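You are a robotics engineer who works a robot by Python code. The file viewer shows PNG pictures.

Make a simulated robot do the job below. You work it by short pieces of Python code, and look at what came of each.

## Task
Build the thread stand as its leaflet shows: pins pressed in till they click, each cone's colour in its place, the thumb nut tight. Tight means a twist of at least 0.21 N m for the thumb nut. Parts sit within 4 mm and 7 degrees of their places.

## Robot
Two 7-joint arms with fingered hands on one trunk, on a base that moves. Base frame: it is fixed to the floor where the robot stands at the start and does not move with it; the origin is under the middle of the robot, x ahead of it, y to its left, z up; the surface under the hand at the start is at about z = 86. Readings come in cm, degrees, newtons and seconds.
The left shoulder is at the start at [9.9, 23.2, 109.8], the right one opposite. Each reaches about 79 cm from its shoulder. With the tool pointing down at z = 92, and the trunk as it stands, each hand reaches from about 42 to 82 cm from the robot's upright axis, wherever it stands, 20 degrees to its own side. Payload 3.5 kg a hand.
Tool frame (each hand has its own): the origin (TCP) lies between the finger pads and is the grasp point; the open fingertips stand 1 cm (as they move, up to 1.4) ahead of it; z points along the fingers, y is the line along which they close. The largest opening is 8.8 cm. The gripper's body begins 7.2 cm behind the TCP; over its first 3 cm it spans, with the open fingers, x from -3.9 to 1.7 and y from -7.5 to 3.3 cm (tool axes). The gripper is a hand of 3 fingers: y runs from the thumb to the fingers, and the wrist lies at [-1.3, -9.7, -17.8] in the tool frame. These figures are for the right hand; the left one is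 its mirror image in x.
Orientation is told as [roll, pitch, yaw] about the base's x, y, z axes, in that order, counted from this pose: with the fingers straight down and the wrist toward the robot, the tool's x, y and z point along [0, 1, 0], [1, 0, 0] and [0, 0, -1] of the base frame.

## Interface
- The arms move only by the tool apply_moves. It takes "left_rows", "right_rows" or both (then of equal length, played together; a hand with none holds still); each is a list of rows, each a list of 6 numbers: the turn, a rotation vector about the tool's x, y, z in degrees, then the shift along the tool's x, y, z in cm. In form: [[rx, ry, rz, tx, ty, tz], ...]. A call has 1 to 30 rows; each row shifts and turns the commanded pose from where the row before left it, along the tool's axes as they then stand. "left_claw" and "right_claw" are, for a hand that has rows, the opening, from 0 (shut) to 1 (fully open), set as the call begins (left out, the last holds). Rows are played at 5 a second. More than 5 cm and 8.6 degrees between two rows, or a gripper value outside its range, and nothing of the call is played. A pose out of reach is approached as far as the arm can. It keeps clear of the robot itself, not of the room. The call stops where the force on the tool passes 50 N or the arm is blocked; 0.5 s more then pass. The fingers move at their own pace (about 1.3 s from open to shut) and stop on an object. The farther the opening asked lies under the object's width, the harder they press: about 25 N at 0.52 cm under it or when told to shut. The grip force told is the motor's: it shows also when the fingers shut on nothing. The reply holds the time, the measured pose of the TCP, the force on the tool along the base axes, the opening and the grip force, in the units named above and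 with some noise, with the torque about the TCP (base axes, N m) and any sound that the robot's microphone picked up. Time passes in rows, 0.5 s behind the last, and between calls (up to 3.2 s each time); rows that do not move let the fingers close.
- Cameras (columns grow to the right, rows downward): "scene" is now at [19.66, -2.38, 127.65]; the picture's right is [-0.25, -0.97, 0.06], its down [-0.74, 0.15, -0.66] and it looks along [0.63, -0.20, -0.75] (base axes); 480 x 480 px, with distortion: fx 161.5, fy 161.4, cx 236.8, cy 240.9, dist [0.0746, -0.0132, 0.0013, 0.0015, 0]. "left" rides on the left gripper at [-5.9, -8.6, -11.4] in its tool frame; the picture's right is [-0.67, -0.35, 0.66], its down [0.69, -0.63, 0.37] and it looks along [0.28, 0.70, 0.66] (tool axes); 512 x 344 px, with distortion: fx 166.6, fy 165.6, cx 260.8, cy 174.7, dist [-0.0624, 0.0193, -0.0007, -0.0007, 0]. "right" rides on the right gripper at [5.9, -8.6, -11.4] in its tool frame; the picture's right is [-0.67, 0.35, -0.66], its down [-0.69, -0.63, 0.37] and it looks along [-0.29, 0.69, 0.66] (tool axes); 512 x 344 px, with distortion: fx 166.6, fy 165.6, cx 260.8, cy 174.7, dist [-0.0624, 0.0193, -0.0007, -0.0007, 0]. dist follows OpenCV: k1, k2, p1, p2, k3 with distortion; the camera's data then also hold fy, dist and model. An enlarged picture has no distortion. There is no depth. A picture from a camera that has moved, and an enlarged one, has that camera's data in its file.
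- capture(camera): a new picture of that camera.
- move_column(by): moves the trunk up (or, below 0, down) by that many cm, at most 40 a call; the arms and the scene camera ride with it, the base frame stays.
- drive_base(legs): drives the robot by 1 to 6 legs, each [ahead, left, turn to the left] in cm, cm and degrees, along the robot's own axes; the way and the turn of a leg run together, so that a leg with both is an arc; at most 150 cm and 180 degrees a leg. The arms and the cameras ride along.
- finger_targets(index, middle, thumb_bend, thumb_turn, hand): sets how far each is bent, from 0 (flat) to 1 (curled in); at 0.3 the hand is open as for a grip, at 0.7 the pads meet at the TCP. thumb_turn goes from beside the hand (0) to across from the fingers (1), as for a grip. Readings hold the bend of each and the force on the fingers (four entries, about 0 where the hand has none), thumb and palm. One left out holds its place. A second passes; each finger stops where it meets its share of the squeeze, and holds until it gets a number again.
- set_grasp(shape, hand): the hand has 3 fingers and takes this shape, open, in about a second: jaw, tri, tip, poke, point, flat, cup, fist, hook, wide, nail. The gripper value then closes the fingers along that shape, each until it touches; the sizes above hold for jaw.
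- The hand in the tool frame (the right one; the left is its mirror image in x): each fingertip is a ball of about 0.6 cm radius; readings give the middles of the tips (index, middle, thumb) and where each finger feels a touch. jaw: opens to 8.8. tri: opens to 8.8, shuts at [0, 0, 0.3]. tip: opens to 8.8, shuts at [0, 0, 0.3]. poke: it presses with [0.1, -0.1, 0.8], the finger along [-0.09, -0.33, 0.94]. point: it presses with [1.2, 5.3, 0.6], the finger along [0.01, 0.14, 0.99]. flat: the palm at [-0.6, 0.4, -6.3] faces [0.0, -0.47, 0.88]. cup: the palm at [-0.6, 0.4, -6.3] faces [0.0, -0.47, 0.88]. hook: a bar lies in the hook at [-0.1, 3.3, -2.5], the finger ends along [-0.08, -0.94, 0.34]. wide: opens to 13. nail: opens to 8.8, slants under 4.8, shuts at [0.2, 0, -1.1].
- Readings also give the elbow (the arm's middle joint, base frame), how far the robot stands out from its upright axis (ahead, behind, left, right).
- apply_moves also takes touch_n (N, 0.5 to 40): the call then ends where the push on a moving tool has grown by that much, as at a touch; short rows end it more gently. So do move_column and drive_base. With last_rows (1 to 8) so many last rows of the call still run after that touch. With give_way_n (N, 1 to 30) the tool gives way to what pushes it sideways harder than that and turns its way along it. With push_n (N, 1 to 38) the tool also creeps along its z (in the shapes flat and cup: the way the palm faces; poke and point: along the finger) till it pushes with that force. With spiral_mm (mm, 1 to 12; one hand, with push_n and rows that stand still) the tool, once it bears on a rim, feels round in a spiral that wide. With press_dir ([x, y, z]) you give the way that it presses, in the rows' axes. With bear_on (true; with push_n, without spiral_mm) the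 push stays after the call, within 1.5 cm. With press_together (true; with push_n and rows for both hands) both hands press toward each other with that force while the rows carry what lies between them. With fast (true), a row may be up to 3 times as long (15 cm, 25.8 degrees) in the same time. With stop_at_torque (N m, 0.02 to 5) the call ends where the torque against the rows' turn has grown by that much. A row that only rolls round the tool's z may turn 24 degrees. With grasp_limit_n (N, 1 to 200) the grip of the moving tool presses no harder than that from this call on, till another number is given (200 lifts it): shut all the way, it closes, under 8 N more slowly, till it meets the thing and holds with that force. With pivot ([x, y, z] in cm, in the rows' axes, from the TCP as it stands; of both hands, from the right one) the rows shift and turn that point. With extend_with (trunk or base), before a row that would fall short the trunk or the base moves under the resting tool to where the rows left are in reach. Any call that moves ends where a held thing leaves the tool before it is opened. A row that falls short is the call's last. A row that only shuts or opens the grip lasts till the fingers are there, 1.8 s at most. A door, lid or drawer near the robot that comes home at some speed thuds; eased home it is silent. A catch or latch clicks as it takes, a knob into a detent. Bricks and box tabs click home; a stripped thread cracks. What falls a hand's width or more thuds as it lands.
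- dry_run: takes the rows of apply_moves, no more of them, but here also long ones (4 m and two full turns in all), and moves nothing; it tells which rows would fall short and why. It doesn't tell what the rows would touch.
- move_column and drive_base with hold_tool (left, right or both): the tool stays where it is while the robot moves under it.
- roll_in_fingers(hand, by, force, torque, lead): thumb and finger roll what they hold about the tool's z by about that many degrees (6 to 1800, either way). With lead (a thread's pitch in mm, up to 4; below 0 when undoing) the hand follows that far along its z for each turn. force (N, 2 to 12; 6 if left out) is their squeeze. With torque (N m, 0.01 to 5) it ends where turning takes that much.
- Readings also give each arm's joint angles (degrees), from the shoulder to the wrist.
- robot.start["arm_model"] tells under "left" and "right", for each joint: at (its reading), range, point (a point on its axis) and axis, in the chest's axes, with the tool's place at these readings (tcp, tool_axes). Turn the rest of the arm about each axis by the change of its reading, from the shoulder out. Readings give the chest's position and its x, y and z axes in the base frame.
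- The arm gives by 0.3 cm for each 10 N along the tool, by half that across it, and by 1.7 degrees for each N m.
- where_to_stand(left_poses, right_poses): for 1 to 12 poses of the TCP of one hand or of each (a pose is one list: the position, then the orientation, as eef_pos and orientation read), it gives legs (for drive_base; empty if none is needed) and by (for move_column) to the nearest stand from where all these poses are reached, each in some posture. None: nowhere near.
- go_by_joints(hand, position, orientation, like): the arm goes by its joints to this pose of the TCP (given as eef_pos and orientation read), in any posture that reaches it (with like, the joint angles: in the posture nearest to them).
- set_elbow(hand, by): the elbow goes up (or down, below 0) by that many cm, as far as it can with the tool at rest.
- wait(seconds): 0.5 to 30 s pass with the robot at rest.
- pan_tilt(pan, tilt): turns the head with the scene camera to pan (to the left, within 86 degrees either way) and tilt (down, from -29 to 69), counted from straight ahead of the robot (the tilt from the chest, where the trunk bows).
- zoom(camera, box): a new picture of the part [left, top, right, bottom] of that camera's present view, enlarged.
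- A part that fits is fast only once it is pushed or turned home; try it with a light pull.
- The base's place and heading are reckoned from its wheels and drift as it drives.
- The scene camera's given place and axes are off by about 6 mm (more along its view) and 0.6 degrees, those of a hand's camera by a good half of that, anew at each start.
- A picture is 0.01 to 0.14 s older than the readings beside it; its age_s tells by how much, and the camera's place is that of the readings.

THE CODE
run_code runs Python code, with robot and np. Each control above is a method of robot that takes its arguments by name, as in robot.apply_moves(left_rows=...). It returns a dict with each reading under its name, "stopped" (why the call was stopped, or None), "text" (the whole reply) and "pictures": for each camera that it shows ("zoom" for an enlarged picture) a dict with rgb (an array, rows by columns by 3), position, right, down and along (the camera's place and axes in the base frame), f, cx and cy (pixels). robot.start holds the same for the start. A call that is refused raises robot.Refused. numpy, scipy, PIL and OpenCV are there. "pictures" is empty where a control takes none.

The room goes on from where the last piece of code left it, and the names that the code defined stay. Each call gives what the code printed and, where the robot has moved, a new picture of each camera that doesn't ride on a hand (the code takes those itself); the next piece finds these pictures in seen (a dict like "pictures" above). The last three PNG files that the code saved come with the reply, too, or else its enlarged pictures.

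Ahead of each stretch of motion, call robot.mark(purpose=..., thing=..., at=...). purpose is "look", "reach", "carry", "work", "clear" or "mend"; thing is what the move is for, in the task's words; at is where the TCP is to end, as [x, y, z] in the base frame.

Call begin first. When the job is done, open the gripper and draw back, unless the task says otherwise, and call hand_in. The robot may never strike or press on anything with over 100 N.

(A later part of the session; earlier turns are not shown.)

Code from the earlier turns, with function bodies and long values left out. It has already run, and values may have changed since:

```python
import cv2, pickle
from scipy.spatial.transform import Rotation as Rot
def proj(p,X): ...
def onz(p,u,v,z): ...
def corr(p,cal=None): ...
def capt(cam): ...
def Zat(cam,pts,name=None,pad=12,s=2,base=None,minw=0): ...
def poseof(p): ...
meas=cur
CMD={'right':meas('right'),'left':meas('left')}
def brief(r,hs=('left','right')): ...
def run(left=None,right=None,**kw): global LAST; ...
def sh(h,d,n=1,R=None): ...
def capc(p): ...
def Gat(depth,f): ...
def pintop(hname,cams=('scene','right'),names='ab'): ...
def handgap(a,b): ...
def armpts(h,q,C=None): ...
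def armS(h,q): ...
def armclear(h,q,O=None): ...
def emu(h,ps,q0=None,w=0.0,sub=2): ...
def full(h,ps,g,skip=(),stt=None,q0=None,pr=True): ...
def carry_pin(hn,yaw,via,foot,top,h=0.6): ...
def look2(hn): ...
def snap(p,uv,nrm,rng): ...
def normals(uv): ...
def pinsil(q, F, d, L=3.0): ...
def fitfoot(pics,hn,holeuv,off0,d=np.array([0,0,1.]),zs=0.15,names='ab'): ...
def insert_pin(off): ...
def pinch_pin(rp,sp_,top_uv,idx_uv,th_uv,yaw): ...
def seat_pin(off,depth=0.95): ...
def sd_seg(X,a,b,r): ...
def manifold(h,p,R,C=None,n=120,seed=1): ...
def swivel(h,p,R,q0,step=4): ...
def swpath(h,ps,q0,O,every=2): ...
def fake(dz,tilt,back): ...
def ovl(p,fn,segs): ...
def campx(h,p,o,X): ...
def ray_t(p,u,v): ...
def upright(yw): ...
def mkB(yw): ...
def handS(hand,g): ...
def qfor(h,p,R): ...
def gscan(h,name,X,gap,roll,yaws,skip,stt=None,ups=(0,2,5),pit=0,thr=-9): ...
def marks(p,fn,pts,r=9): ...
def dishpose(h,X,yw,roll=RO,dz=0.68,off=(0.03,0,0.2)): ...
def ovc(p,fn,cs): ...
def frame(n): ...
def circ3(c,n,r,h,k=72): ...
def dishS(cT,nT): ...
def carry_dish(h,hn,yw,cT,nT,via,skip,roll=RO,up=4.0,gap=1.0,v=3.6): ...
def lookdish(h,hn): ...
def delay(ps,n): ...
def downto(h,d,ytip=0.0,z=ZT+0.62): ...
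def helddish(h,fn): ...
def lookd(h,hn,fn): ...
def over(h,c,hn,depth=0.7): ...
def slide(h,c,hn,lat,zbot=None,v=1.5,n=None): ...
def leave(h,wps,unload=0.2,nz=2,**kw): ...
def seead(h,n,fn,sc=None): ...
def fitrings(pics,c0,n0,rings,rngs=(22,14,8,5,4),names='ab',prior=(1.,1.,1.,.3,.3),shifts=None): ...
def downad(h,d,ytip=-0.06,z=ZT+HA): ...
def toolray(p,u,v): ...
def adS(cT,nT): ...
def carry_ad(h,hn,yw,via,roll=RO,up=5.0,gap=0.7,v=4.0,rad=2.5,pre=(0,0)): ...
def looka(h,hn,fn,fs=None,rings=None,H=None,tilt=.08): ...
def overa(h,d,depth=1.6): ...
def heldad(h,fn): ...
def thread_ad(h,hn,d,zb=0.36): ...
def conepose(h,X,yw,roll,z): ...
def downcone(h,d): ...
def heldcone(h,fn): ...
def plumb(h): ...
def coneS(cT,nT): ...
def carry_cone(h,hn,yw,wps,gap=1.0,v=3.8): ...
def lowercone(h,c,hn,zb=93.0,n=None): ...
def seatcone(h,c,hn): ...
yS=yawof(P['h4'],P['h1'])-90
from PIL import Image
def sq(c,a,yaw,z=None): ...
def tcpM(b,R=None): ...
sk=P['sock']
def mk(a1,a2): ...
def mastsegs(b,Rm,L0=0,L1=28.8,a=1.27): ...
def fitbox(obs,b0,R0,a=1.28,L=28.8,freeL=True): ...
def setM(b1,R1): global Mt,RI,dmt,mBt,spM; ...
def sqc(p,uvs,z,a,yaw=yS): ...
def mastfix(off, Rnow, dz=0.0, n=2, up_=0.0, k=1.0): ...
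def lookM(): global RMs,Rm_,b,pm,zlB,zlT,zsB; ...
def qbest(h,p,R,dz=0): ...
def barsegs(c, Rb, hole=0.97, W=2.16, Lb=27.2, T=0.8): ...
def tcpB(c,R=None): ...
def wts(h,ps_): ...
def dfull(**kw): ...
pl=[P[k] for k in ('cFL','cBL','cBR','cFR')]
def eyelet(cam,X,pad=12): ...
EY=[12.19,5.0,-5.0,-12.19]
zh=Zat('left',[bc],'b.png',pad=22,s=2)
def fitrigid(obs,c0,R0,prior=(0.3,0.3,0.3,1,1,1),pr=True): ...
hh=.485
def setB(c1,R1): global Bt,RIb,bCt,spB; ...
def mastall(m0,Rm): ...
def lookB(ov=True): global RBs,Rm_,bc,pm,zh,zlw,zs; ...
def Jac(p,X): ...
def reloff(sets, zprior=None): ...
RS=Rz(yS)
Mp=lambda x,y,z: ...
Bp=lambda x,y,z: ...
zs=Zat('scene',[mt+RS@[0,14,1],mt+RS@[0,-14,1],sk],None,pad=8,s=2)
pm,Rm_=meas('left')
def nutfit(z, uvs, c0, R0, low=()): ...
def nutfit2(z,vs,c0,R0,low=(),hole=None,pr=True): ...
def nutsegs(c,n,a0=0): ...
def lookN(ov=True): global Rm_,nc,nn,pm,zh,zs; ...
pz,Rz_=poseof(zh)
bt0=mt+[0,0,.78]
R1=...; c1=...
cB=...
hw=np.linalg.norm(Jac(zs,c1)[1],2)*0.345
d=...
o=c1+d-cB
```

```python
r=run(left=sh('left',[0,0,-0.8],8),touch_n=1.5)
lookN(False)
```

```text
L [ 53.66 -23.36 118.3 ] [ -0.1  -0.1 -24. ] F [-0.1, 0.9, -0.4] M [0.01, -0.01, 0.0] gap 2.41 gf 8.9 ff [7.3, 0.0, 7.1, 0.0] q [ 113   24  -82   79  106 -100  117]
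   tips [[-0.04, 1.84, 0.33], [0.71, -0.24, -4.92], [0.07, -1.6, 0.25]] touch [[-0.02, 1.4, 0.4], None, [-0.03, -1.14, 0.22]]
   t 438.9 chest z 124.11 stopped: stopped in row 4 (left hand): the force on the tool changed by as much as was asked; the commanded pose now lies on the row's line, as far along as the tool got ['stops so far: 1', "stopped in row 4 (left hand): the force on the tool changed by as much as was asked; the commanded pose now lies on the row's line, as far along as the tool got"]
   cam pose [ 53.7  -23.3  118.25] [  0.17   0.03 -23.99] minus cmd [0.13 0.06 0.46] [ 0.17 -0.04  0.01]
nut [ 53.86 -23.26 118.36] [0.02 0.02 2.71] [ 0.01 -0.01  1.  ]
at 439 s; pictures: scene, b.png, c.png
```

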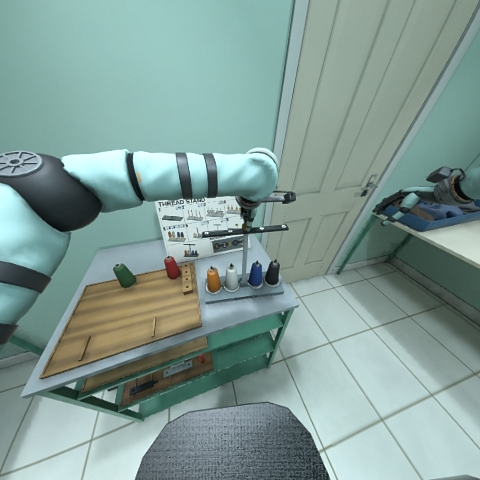

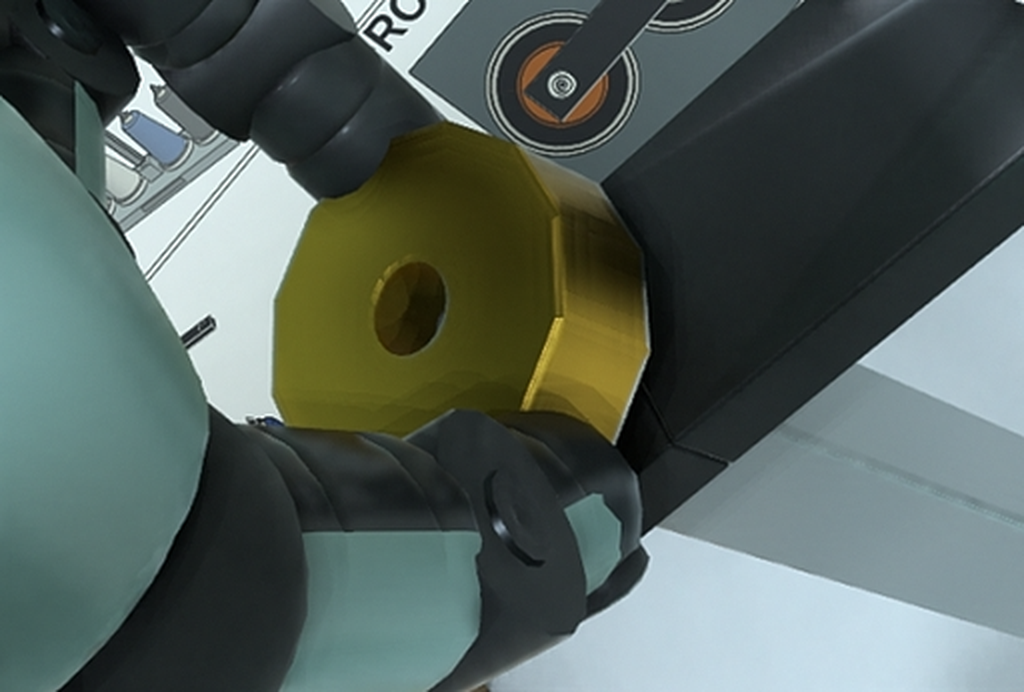

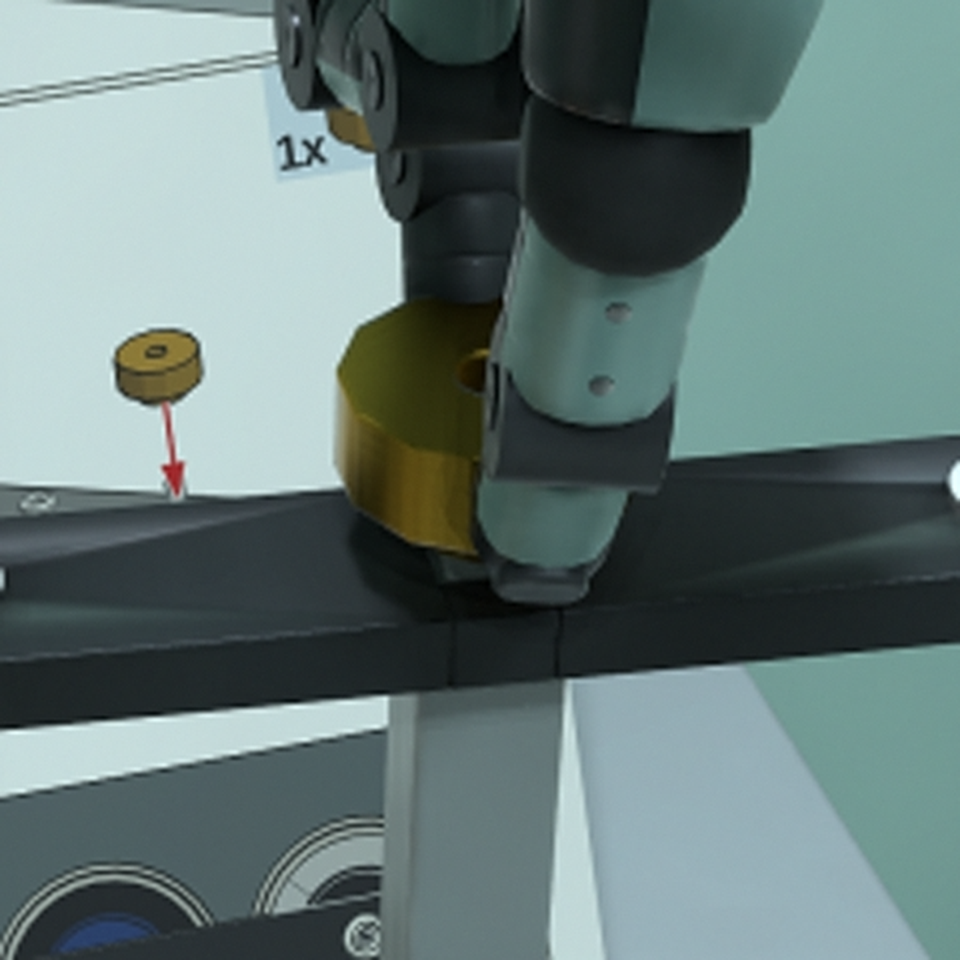

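```python
robot.mark(purpose='work',thing='thumb nut',at=[float(x) for x in pm-[0,0,0.5]])
r=robot.roll_in_fingers(hand='left',by=720,force=6,torque=0.1,lead=1.0); LAST=r; brief(r,['left']); CMD['left']=meas('left')
print([k for k in r if not k.startswith(('left_','right_'))])
lookN(False)
```

```text
L [ 53.63 -23.3  118.24] [ -0.1  -0.1 -24. ] F [-0.1, -0.1, 0.5] M [-0.01, 0.01, 0.0] gap 3.12 gf 0.0 ff [0.0, 0.1, 0.0, 0.0] q [ 113   24  -82   79  106 -100  117]
   tips [[0.06, 2.16, 0.37], [0.7, -0.17, -4.25], [0.02, -1.98, 0.25]] touch None
   t 480.7 chest z 124.11 stopped: None ['stops so far: 1', 'fingers rolled: 720.0', 'strokes: 21']
['stopped', 'text', 'clock', 'trunk travel left (down, up)', 'robot x, y, heading', 'stands out', 'chest position', 'chest axes', 'head pan, tilt', 'stops so far', 'fingers rolled', 'strokes', 'pictures']
nut [ 53.89 -23.24 118.18] [0.04 0.04 2.53] [ 0.02 -0.01  1.  ]
at 481 s; pictures: scene, b.png, c.png
```

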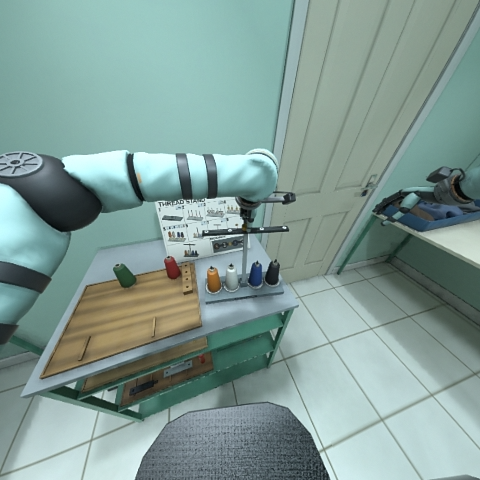

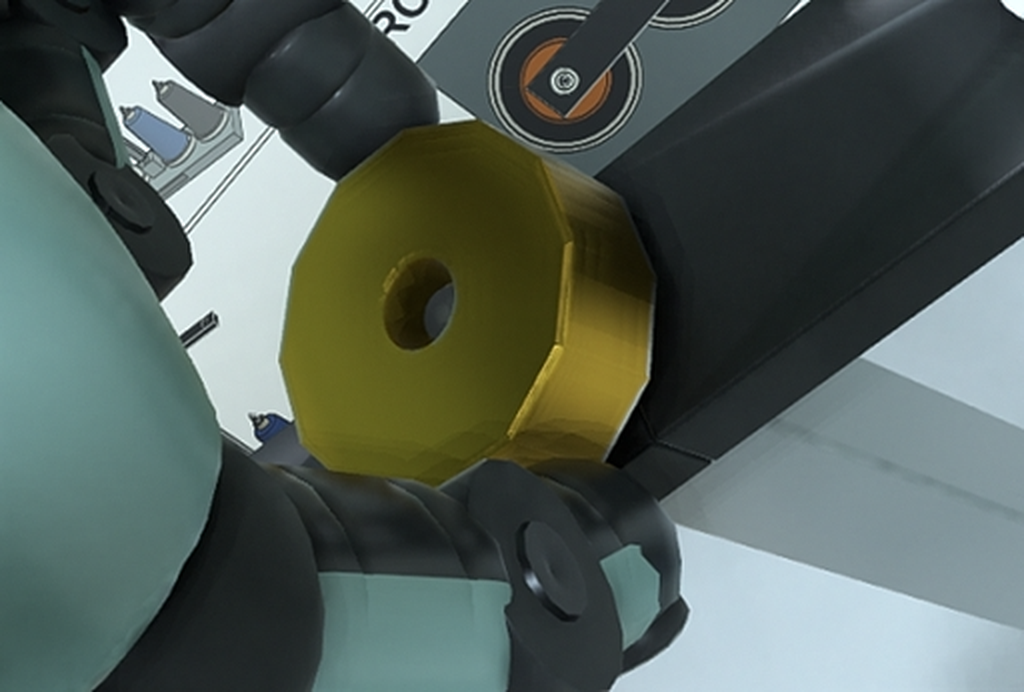

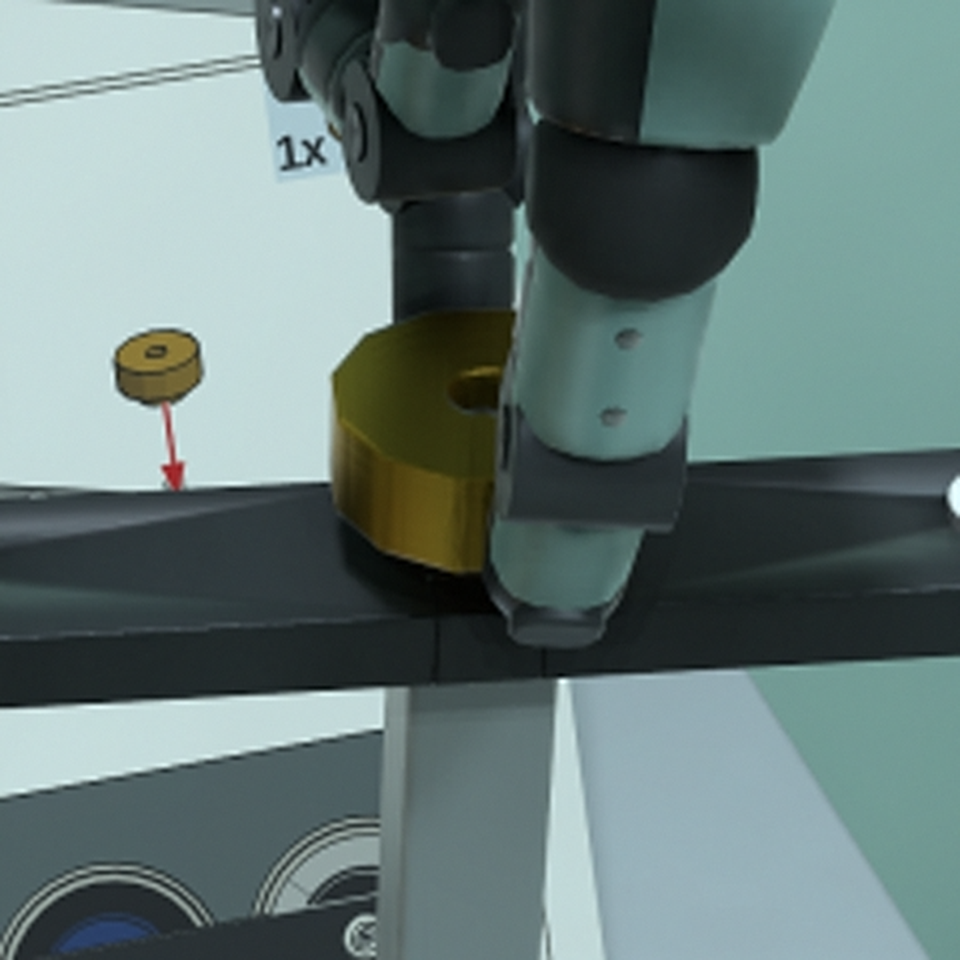

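```python
def barpose(c0=None,R0=None,show='a.png'):
    c0=bt0 if c0 is None else c0; R0=RS if R0 is None else R0
    ob=[];ims=[]
    for cam,ks,pad in (('left',(0,2,3),30),('scene',(0,1,2,3),8)):
        for k in ks:
            try: z,e=eyelet2(cam,c0+R0@[0,EY[k],0.18],pad)
            except Exception as ex: e=None
            if e: ob.append((z,(0,EY[k],0.18),*e[0])); ims.append(cv2.resize(z['dbg'],(300,240)))
    while len(ims)%4: ims.append(ims[0]*0)
    if show: Image.fromarray(np.vstack([np.hstack(ims[i:i+4]) for i in range(0,len(ims),4)])).save(show)
    c,R_=fitrigid(ob,c0,R0,prior=(1,1,.3,1,1,5)); print('bar',c,'rot vs row',np.degrees(Rot.from_matrix(RS.T@R_).as_rotvec())); return c,R_
def eyelet2(cam,X,pad):
    z=Zat(cam,[X],None,pad=pad,s=1); rgb=z['rgb'].astype(float); m=(rgb.min(2)>175).astype(np.uint8)
    m=cv2.morphologyEx(m,cv2.MORPH_OPEN,np.ones((3,3),np.uint8))
    cs,hi=cv2.findContours(m,cv2.RETR_CCOMP,cv2.CHAIN_APPROX_NONE); u0=np.ravel(proj(corr(z),X)); best=None
    for c,h_ in zip(cs,hi[0]):
        if len(c)<30 or h_[3]>=0 or h_[2]<0: continue
        hull=cv2.convexHull(c); e=cv2.fitEllipse(hull); ar=np.pi*e[1][0]*e[1][1]/4
        if abs(cv2.contourArea(c)/ar-1)>0.08: continue
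        d=np.linalg.norm(np.array(e[0])-u0)
        if best is None or d<best[0]: best=(d,e)
    if best is None: return z,None
    im=z['rgb'].copy(); cv2.ellipse(im,best[1],(255,0,0),1); z['dbg']=im
    return z,best[1]
cB,RB1=barpose()
zk=Zat('left',[sk],None,pad=14,s=2); ovl(zk,'b.png',sq(sk,2.65,yS))
zs2=Zat('scene',pl+[bt0+RS@[0,14,0],bt0-RS@[0,14,0]],None,pad=6,s=2); ovl(zs2,'c.png',[(pl[i],pl[(i+1)%4]) for i in range(4)]+barsegs(bt0,RS,Lb=26.9,T=.75))
```

```text
res [ 0.    0.01  0.04 -0.03  0.04 -0.03 -0.02 -0.   -0.03  0.   -0.03 -0.   -0.03  0.  ]
bar [ 53.89 -23.26 116.48] rot vs row [ 0.03  0.   -2.87]
at 481 s; pictures: a.png, b.png, c.png
```

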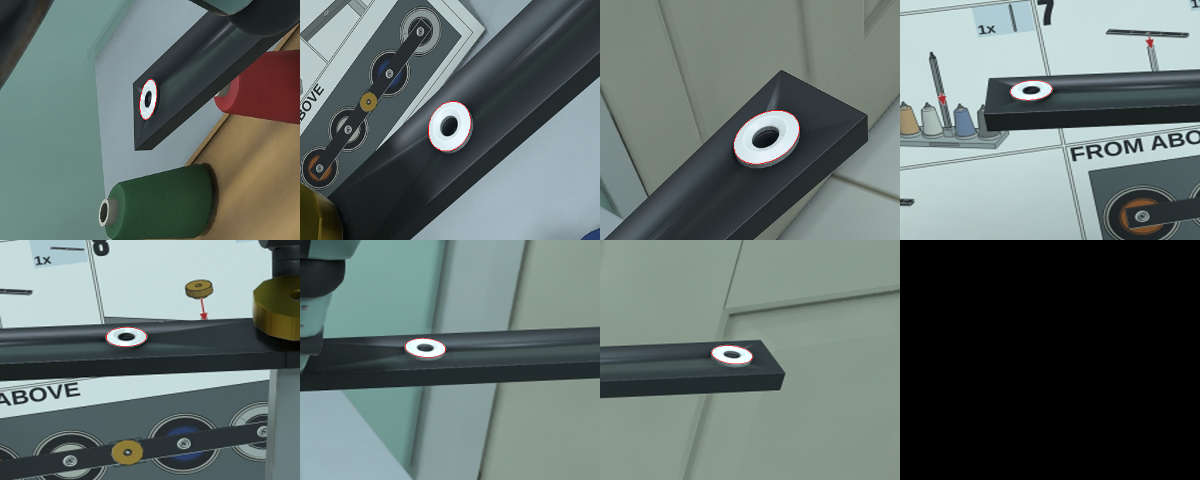

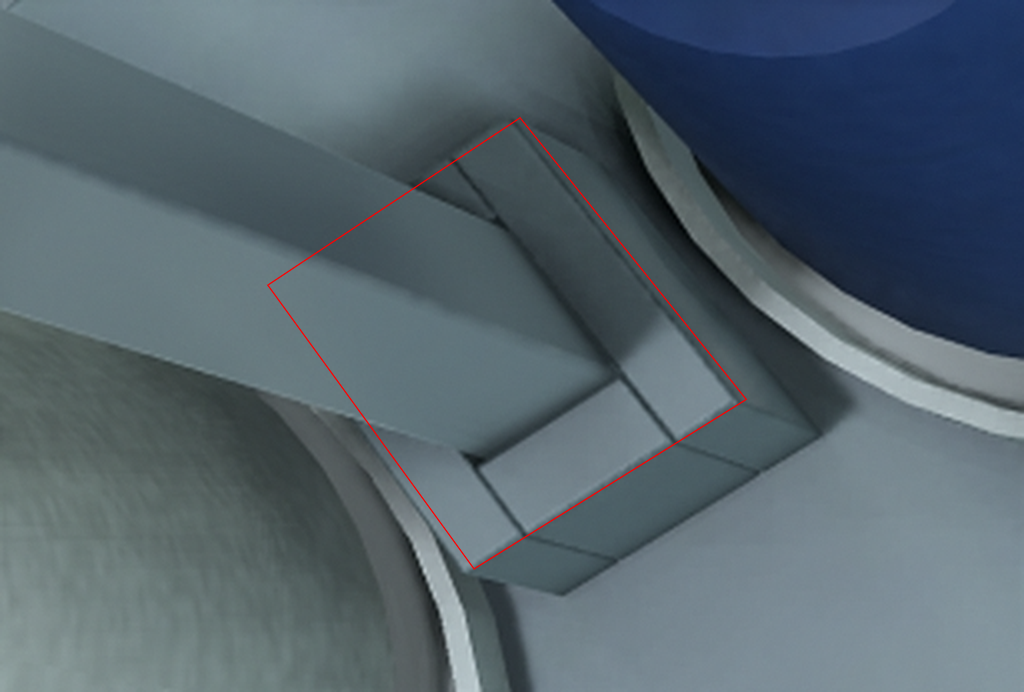

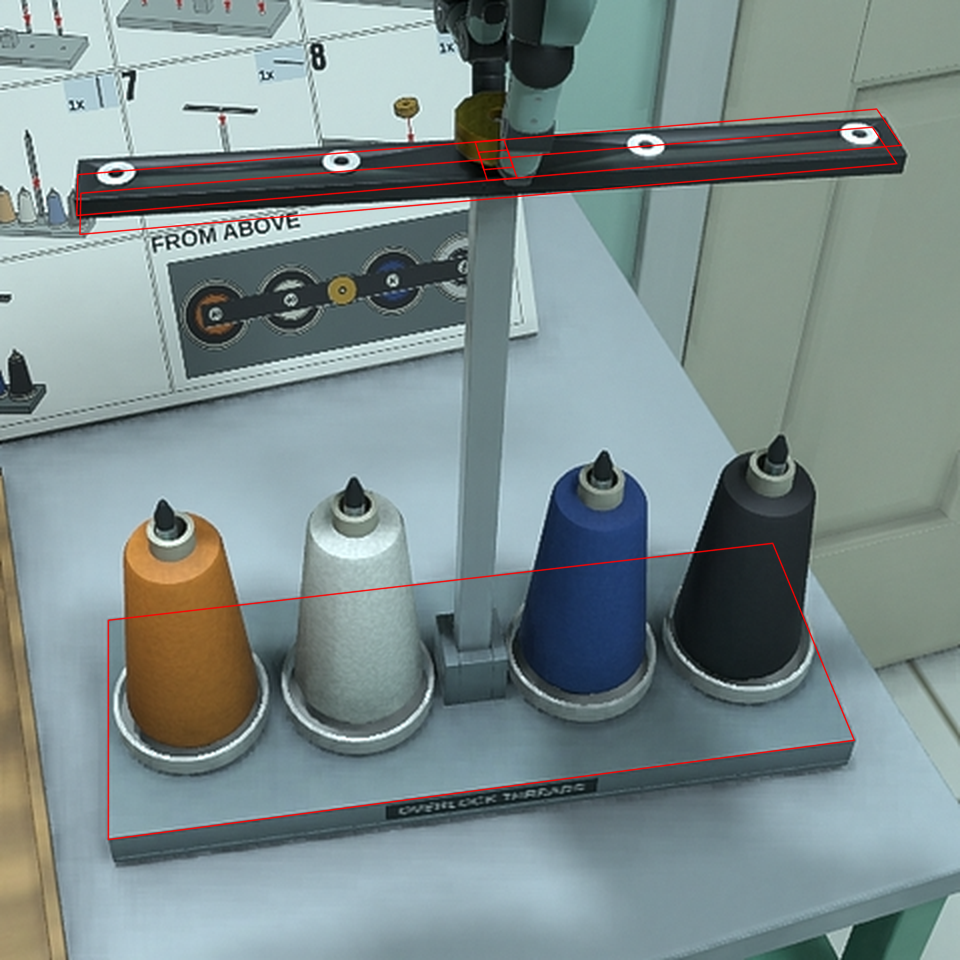

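```python
r=robot.roll_in_fingers(hand='left',by=1000,force=6,torque=0.08,lead=1.0); LAST=r; brief(r,['left']); CMD['left']=meas('left')
cB,RB1=barpose(cB,RB1)
lookN(False)
```

```text
L [ 53.59 -23.45 118.05] [ -0.1  -0.1 -24. ] F [0.08, -0.08, 0.08] M [-0.01, 0.0, 0.04] gap 2.75 gf 0.0 ff [0.1, 0.0, 0.0, 0.0] q [ 113   24  -82   79  105 -100  117]
   tips [[-0.89, 2.02, 0.39], [0.65, -0.19, -4.21], [1.01, -1.87, 0.21]] touch None
   t 513.2 chest z 124.04 stopped: the twist at the wrist rose to the torque asked for ['stops so far: 1', 'fingers rolled: 584.0', 'strokes: 15', 'stopped: the twist at the wrist rose to the torque asked for']
res [ 0.    0.    0.05 -0.04  0.04 -0.04 -0.03  0.   -0.03  0.   -0.03 -0.   -0.03  0.  ]
bar [ 53.85 -23.26 116.48] rot vs row [ 0.02 -0.   -2.3 ]
nut [ 53.96 -23.2  118.  ] [0.11 0.08 2.35] [ 0.02 -0.01  1.  ]
at 513 s; pictures: scene, a.png, b.png, c.png
```

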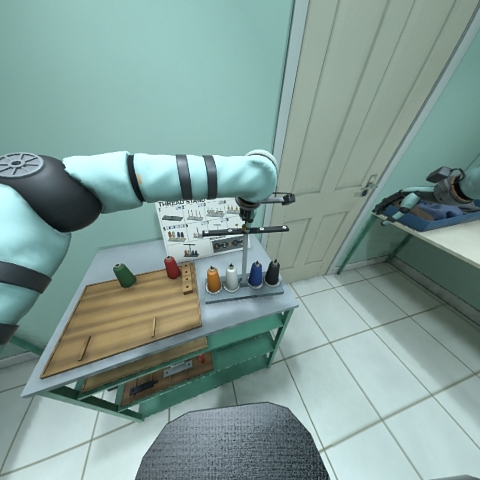

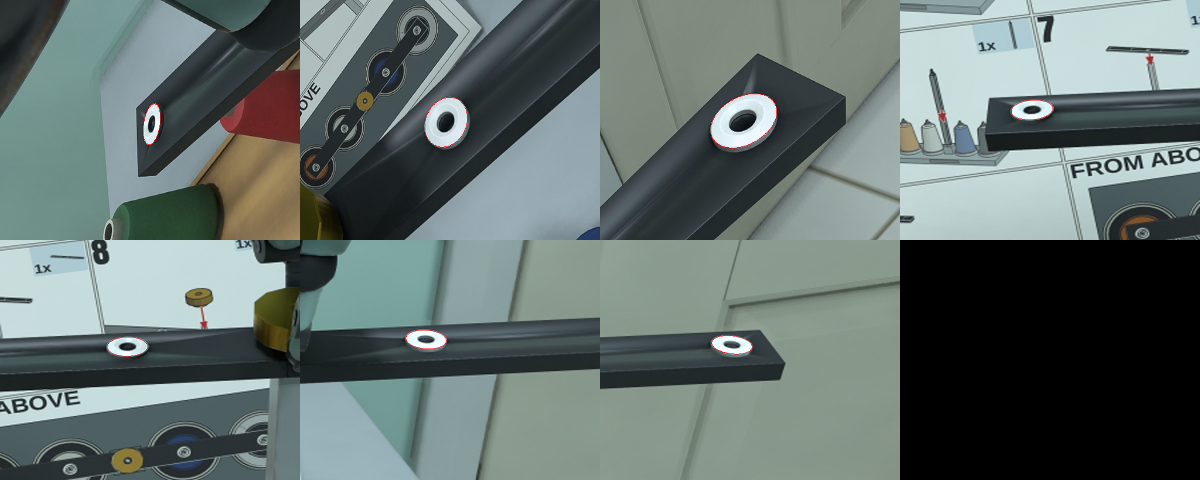

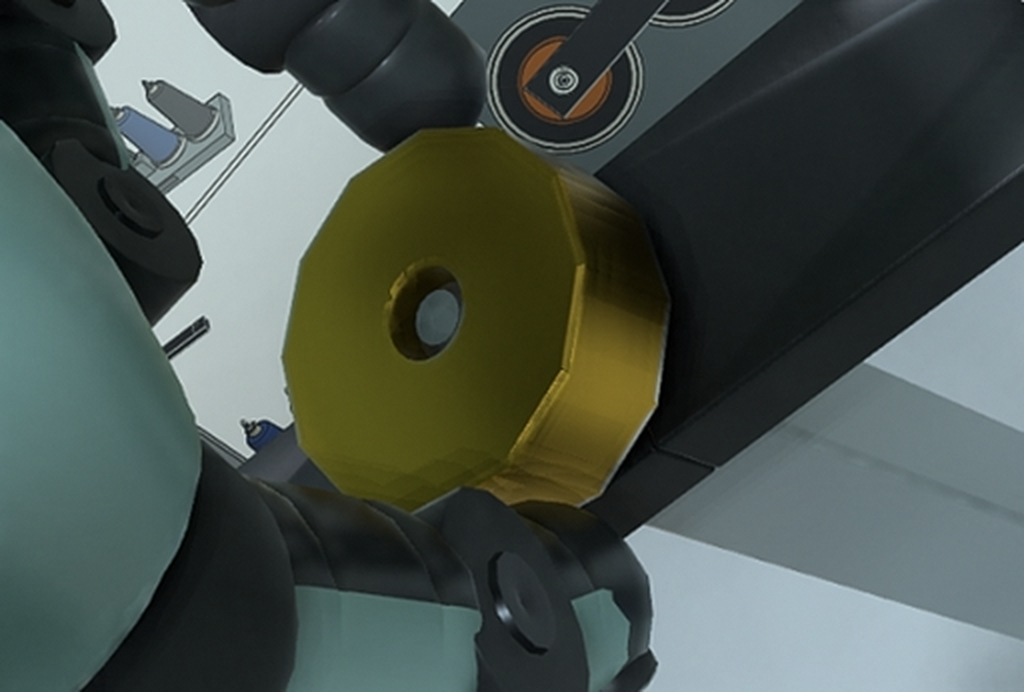

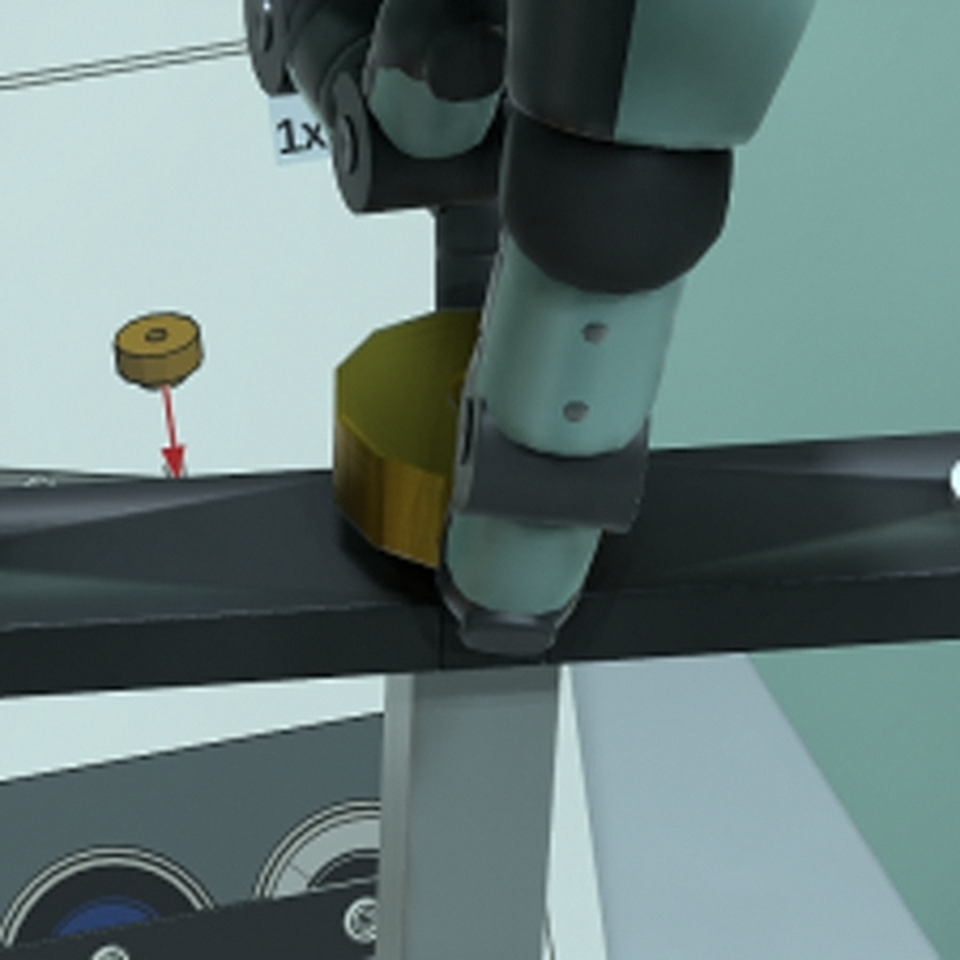

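```python
c1,R1=nutfit2(zh,[(0,420,129),(1,497,126),(2,558,174),(3,583,264),(4,568,372),(5,512,464),(8,298,446),(9,282,358),(10,300,264),(11,351,179)],nc,np.eye(3),low=[(3,671,299),(4,657,404),(5,602,495),(2,641,215)],hole=(425,310))
cB2,RB2=fitrigid([(zh,(-1.08,-hh,0),655,446),(zh,(-1.08,-hh,-.75),717,468)],cB,RB1,prior=(.03,.03,.03,.01,.01,.01))
print(c1,R1[:,2],cB,cB2,'nut top - bar top',c1-cB,c1-cB2)
q=corr(zh)
for dz in (0.1,0.15,0.2,0.25,0.3): print(dz,onz(q,438,317,c1[2]-dz)-c1)
zr=capt('right'); print(proj(corr(zr),c1),zr['position'])
Image.fromarray(zr['rgb']).resize((1024,688),Image.LANCZOS).save('a.png')
ovl(zs,'b.png',barsegs(cB,RB1,Lb=26.9,T=.75)+nutsegs(c1,R1[:,2],8))
```

```text
res [ 0.    0.01 -0.01  0.01 -0.01 -0.    0.01 -0.01  0.   -0.01 -0.01 -0.    0.01 -0.01 -0.01 -0.01 -0.   -0.02 -0.01  0.01  0.01  0.02  0.01  0.01
  0.01 -0.01  0.01 -0.   -0.    0.02]
res [ 0.02  0.   -0.   -0.01]
[ 53.84 -23.24 118.  ] [ 0.   -0.01  1.  ] [ 53.85 -23.26 116.48] [ 53.87 -23.24 116.49] nut top - bar top [-0.    0.02  1.53] [-0.02 -0.    1.51]
0.1 [-0.04 -0.01 -0.1 ]
0.15 [ 0.01  0.   -0.15]
0.2 [ 0.05  0.01 -0.2 ]
0.25 [ 0.1   0.02 -0.25]
0.3 [ 0.15  0.03 -0.3 ]
[-3854.47  -237.02] [ 28.4  -47.8  133.67]
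at 513 s; pictures: a.png, b.png
```

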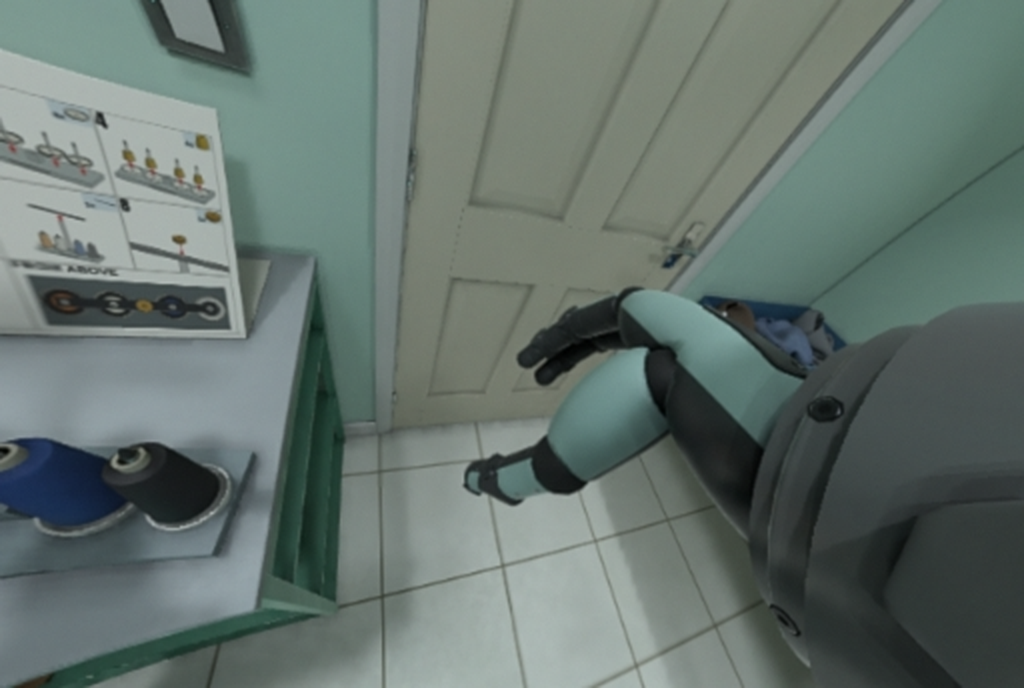

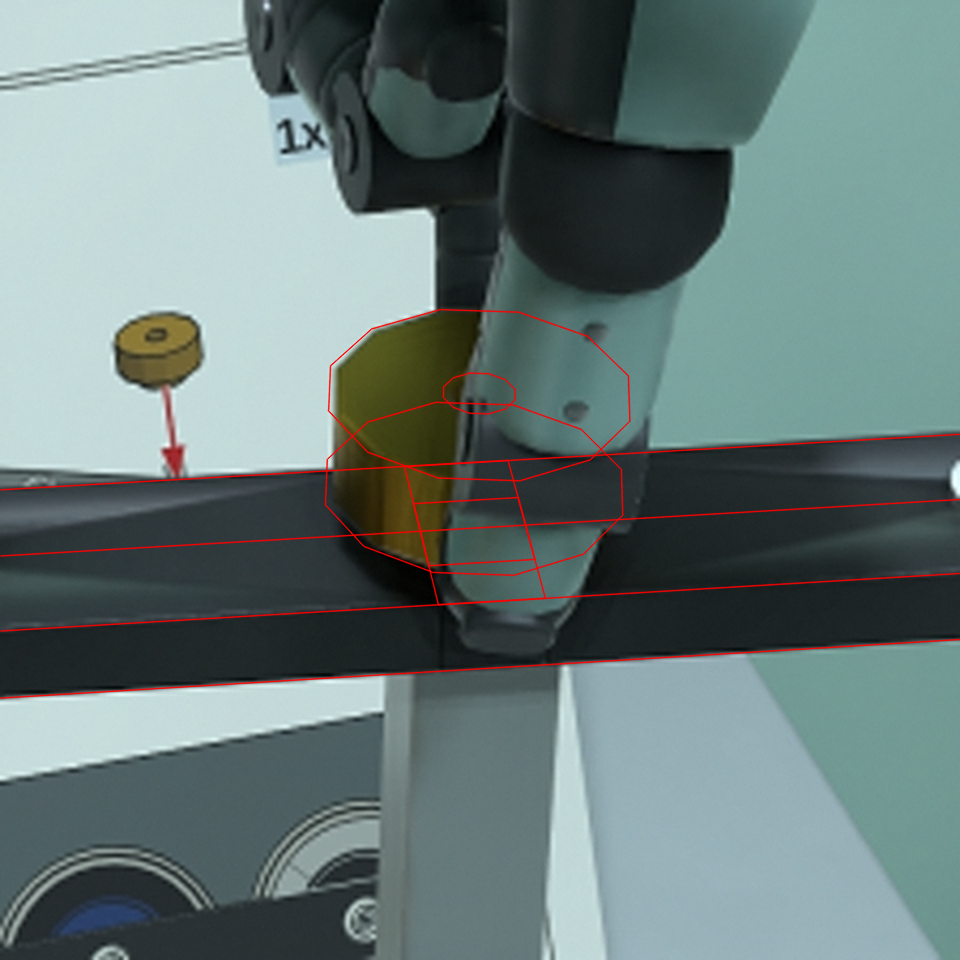

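```python
zhA=zh; cNA=c1
r=robot.roll_in_fingers(hand='left',by=240,force=12,torque=0.27,lead=1.0); LAST=r; brief(r,['left']); CMD['left']=meas('left')
cB,RB1=barpose(cB,RB1,show=None)
zs2=Zat('scene',pl+[bt0+RS@[0,14,0],bt0-RS@[0,14,0]],None,pad=6,s=2); ovl(zs2,'a.png',[(pl[i],pl[(i+1)%4]) for i in range(4)]+barsegs(bt0,RS,Lb=26.9,T=.75))
lookN(False)
```

```text
L [ 53.62 -23.45 118.04] [ -0.1  -0.1 -24. ] F [-0.04, -0.08, -0.11] M [0.01, -0.01, 0.01] gap 3.15 gf 0.0 ff [0.1, 0.0, 0.0, 0.0] q [ 113   24  -82   79  105 -100  117]
   tips [[-0.14, 2.23, 0.29], [0.72, -0.29, -4.17], [-0.04, -2.09, 0.21]] touch None
   t 536.2 chest z 124.04 stopped: None ['stops so far: 1', 'fingers rolled: 238.0', 'strokes: 10']
res [-0.    0.    0.04 -0.04  0.05 -0.04 -0.03  0.   -0.03  0.   -0.03  0.   -0.03  0.  ]
bar [ 53.86 -23.25 116.48] rot vs row [ 0.02 -0.   -4.85]
nut [ 53.91 -23.19 118.01] [0.06 0.09 2.36] [ 0.02 -0.01  1.  ]
at 536 s; pictures: scene, a.png, b.png, c.png
```

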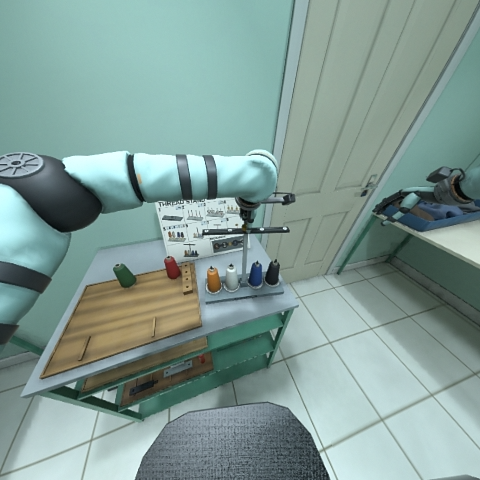

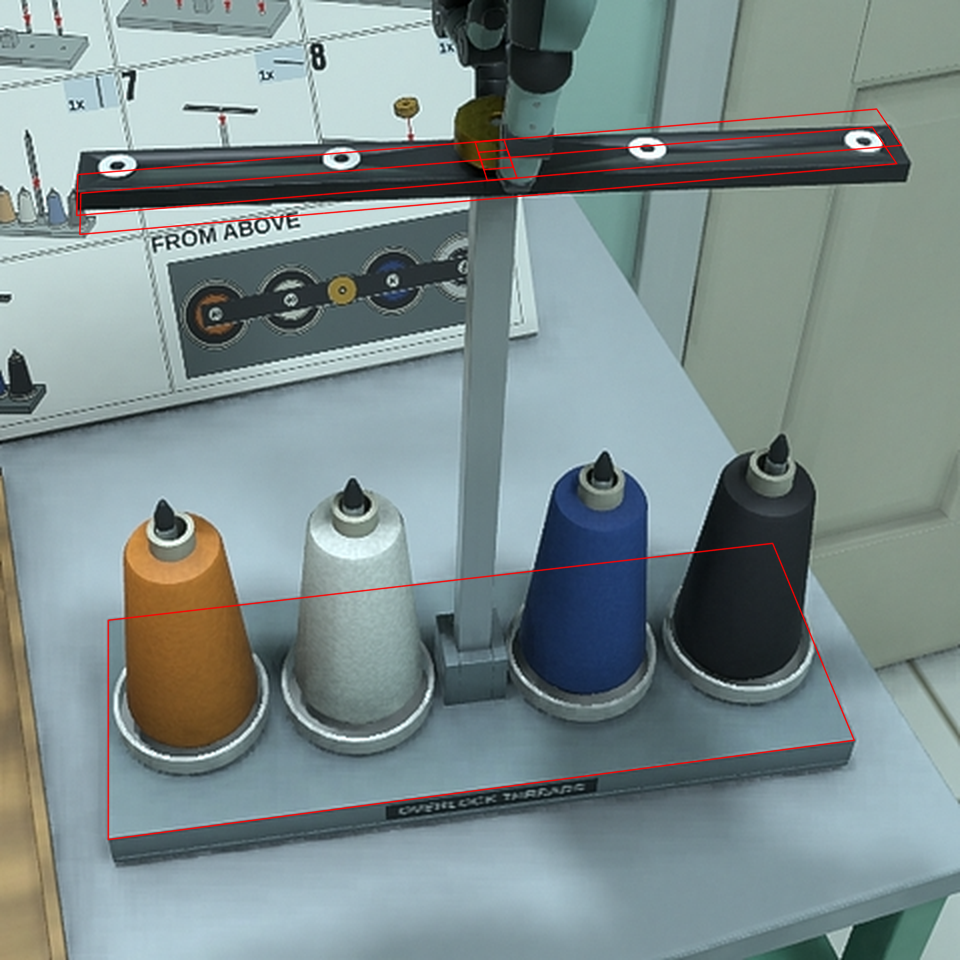

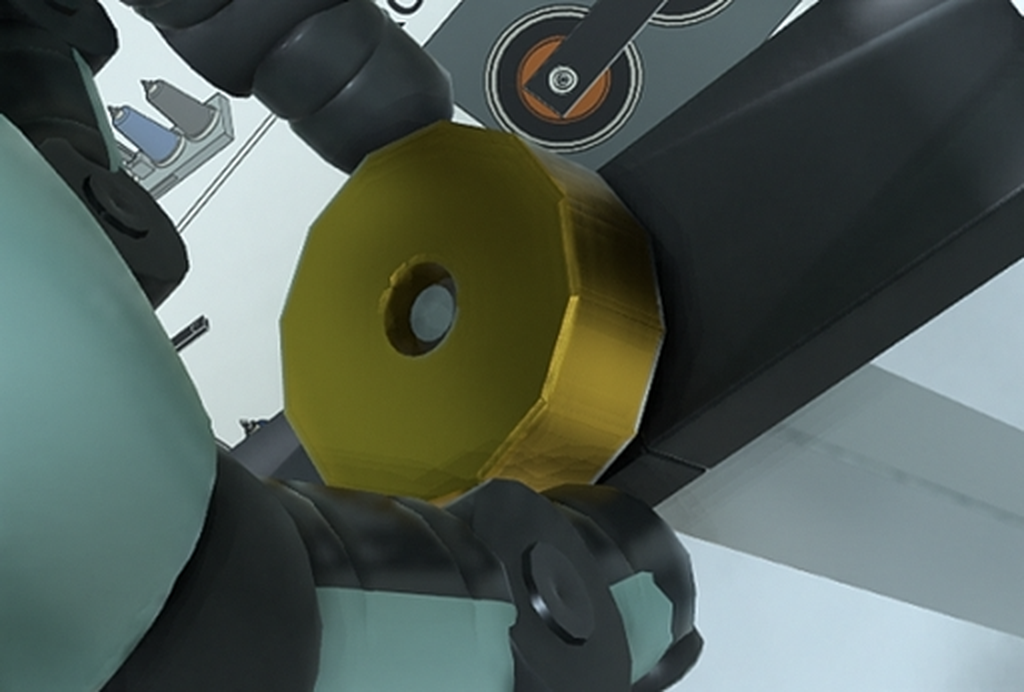

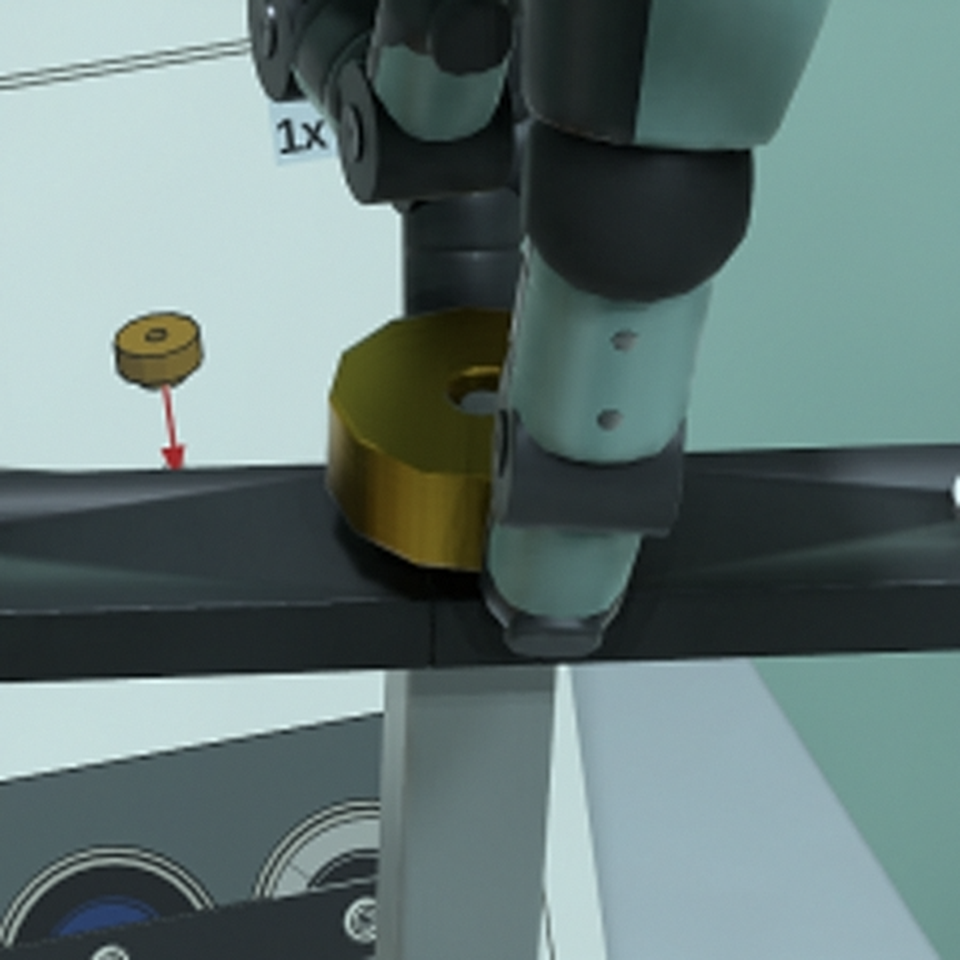

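```python
c1,R1=nutfit2(zh,[(0,445,120),(1,513,134),(2,563,196),(3,577,297),(4,544,400),(5,480,479),(8,285,409),(9,280,322),(10,309,229),(11,367,153)],nc,np.eye(3),low=[(2,651,236),(3,666,331),(4,636,435)],hole=(419,305))
pz,Rz_=poseof(zh); t=Rz_.T@(c1-pz); print('nut in tool',t,'over bar',c1-cB)
r=run(left=[[0,0,0,float(t[0])*0.7,float(t[1]-0.07)*0.7,0]]+[[0]*6]*3,left_claw=0.0,grasp_limit_n=200)
M0=np.array(r['left_moment'])
r=run(left=[[0,0,3,0,0,0]]*18,stop_at_torque=0.26)
print(r['text'][-300:])
lookN(False)
```

```text
res [-0.03  0.    0.   -0.    0.01  0.    0.   -0.02  0.01  0.   -0.01  0.   -0.    0.02 -0.   -0.02  0.01 -0.02  0.01  0.01 -0.    0.01 -0.    0.01
  0.   -0.01  0.01  0.02]
nut in tool [ 0.06  0.13 -0.07] over bar [0.03 0.02 1.5 ]
L [ 53.77 -23.25 118.07] [  0.1   0.  -24. ] F [0.36, -0.12, -0.47] M [-0.03, -0.05, -0.02] gap 2.0 gf 25.4 ff [23.4, 0.0, 23.2, 0.1] q [ 113   24  -82   79  105 -100  117]
   tips [[-0.11, 1.69, 0.29], [0.72, -0.36, -4.67], [0.03, -1.58, 0.21]] touch [[0.03, 1.43, 0.27], None, [-0.15, -1.2, 0.16]]
   t 537.8 chest z 124.08 stopped: None ['stops so far: 1']
   cam pose [ 53.85 -23.2  117.92] [ -0.04   0.09 -24.03] minus cmd [0.04 0.01 0.02] [-0.02 -0.04 -0.01]
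L [ 53.74 -23.29 118.06] [  0.   -0.2 -59.3] F [0.5, -0.2, 0.1] M [0.0, -0.03, 0.27] gap 2.01 gf 24.4 ff [25.5, 0.0, 24.5, 0.0] q [101  30 -70  85  97 -84  74]
   tips [[0.01, 1.56, 0.35], [0.71, -0.14, -4.89], [-0.08, -1.49, 0.17]] touch [[0.05, 1.33, 0.31], None, [-0.03, -1.25, 0.27]]
   t 542.1 chest z 124.08 stopped: stopped in row 13 (left hand): the torque grew by the amount asked; the commanded pose is now the measured one ['stops so far: 1', 'stopped in row 13 (left hand): the torque grew by the amount asked; the commanded pose is now the measured one']
   cam pose [ 53.84 -23.33 117.93] [ -0.04  -0.27 -59.32] minus cmd [ 0.03 -0.13  0.02] [-0.27 -0.2  18.7 ]
4, 31.6, 59.2]
chest position: [11.37, 9.46, 124.08]
chest axes: [[0.869, -0.4917, -0.0554], [0.4926, 0.8703, 0.0019], [0.0473, -0.029, 0.9985]]
head pan, tilt: [-4.9, 36.0]
stops so far: 1
stopped in row 13 (left hand): the torque grew by the amount asked; the commanded pose is now the measured one
nut [ 53.99 -23.39 118.03] [ 0.15 -0.11  2.38] [ 0.01 -0.01  1.  ]
at 542 s; pictures: scene, b.png, c.png
```

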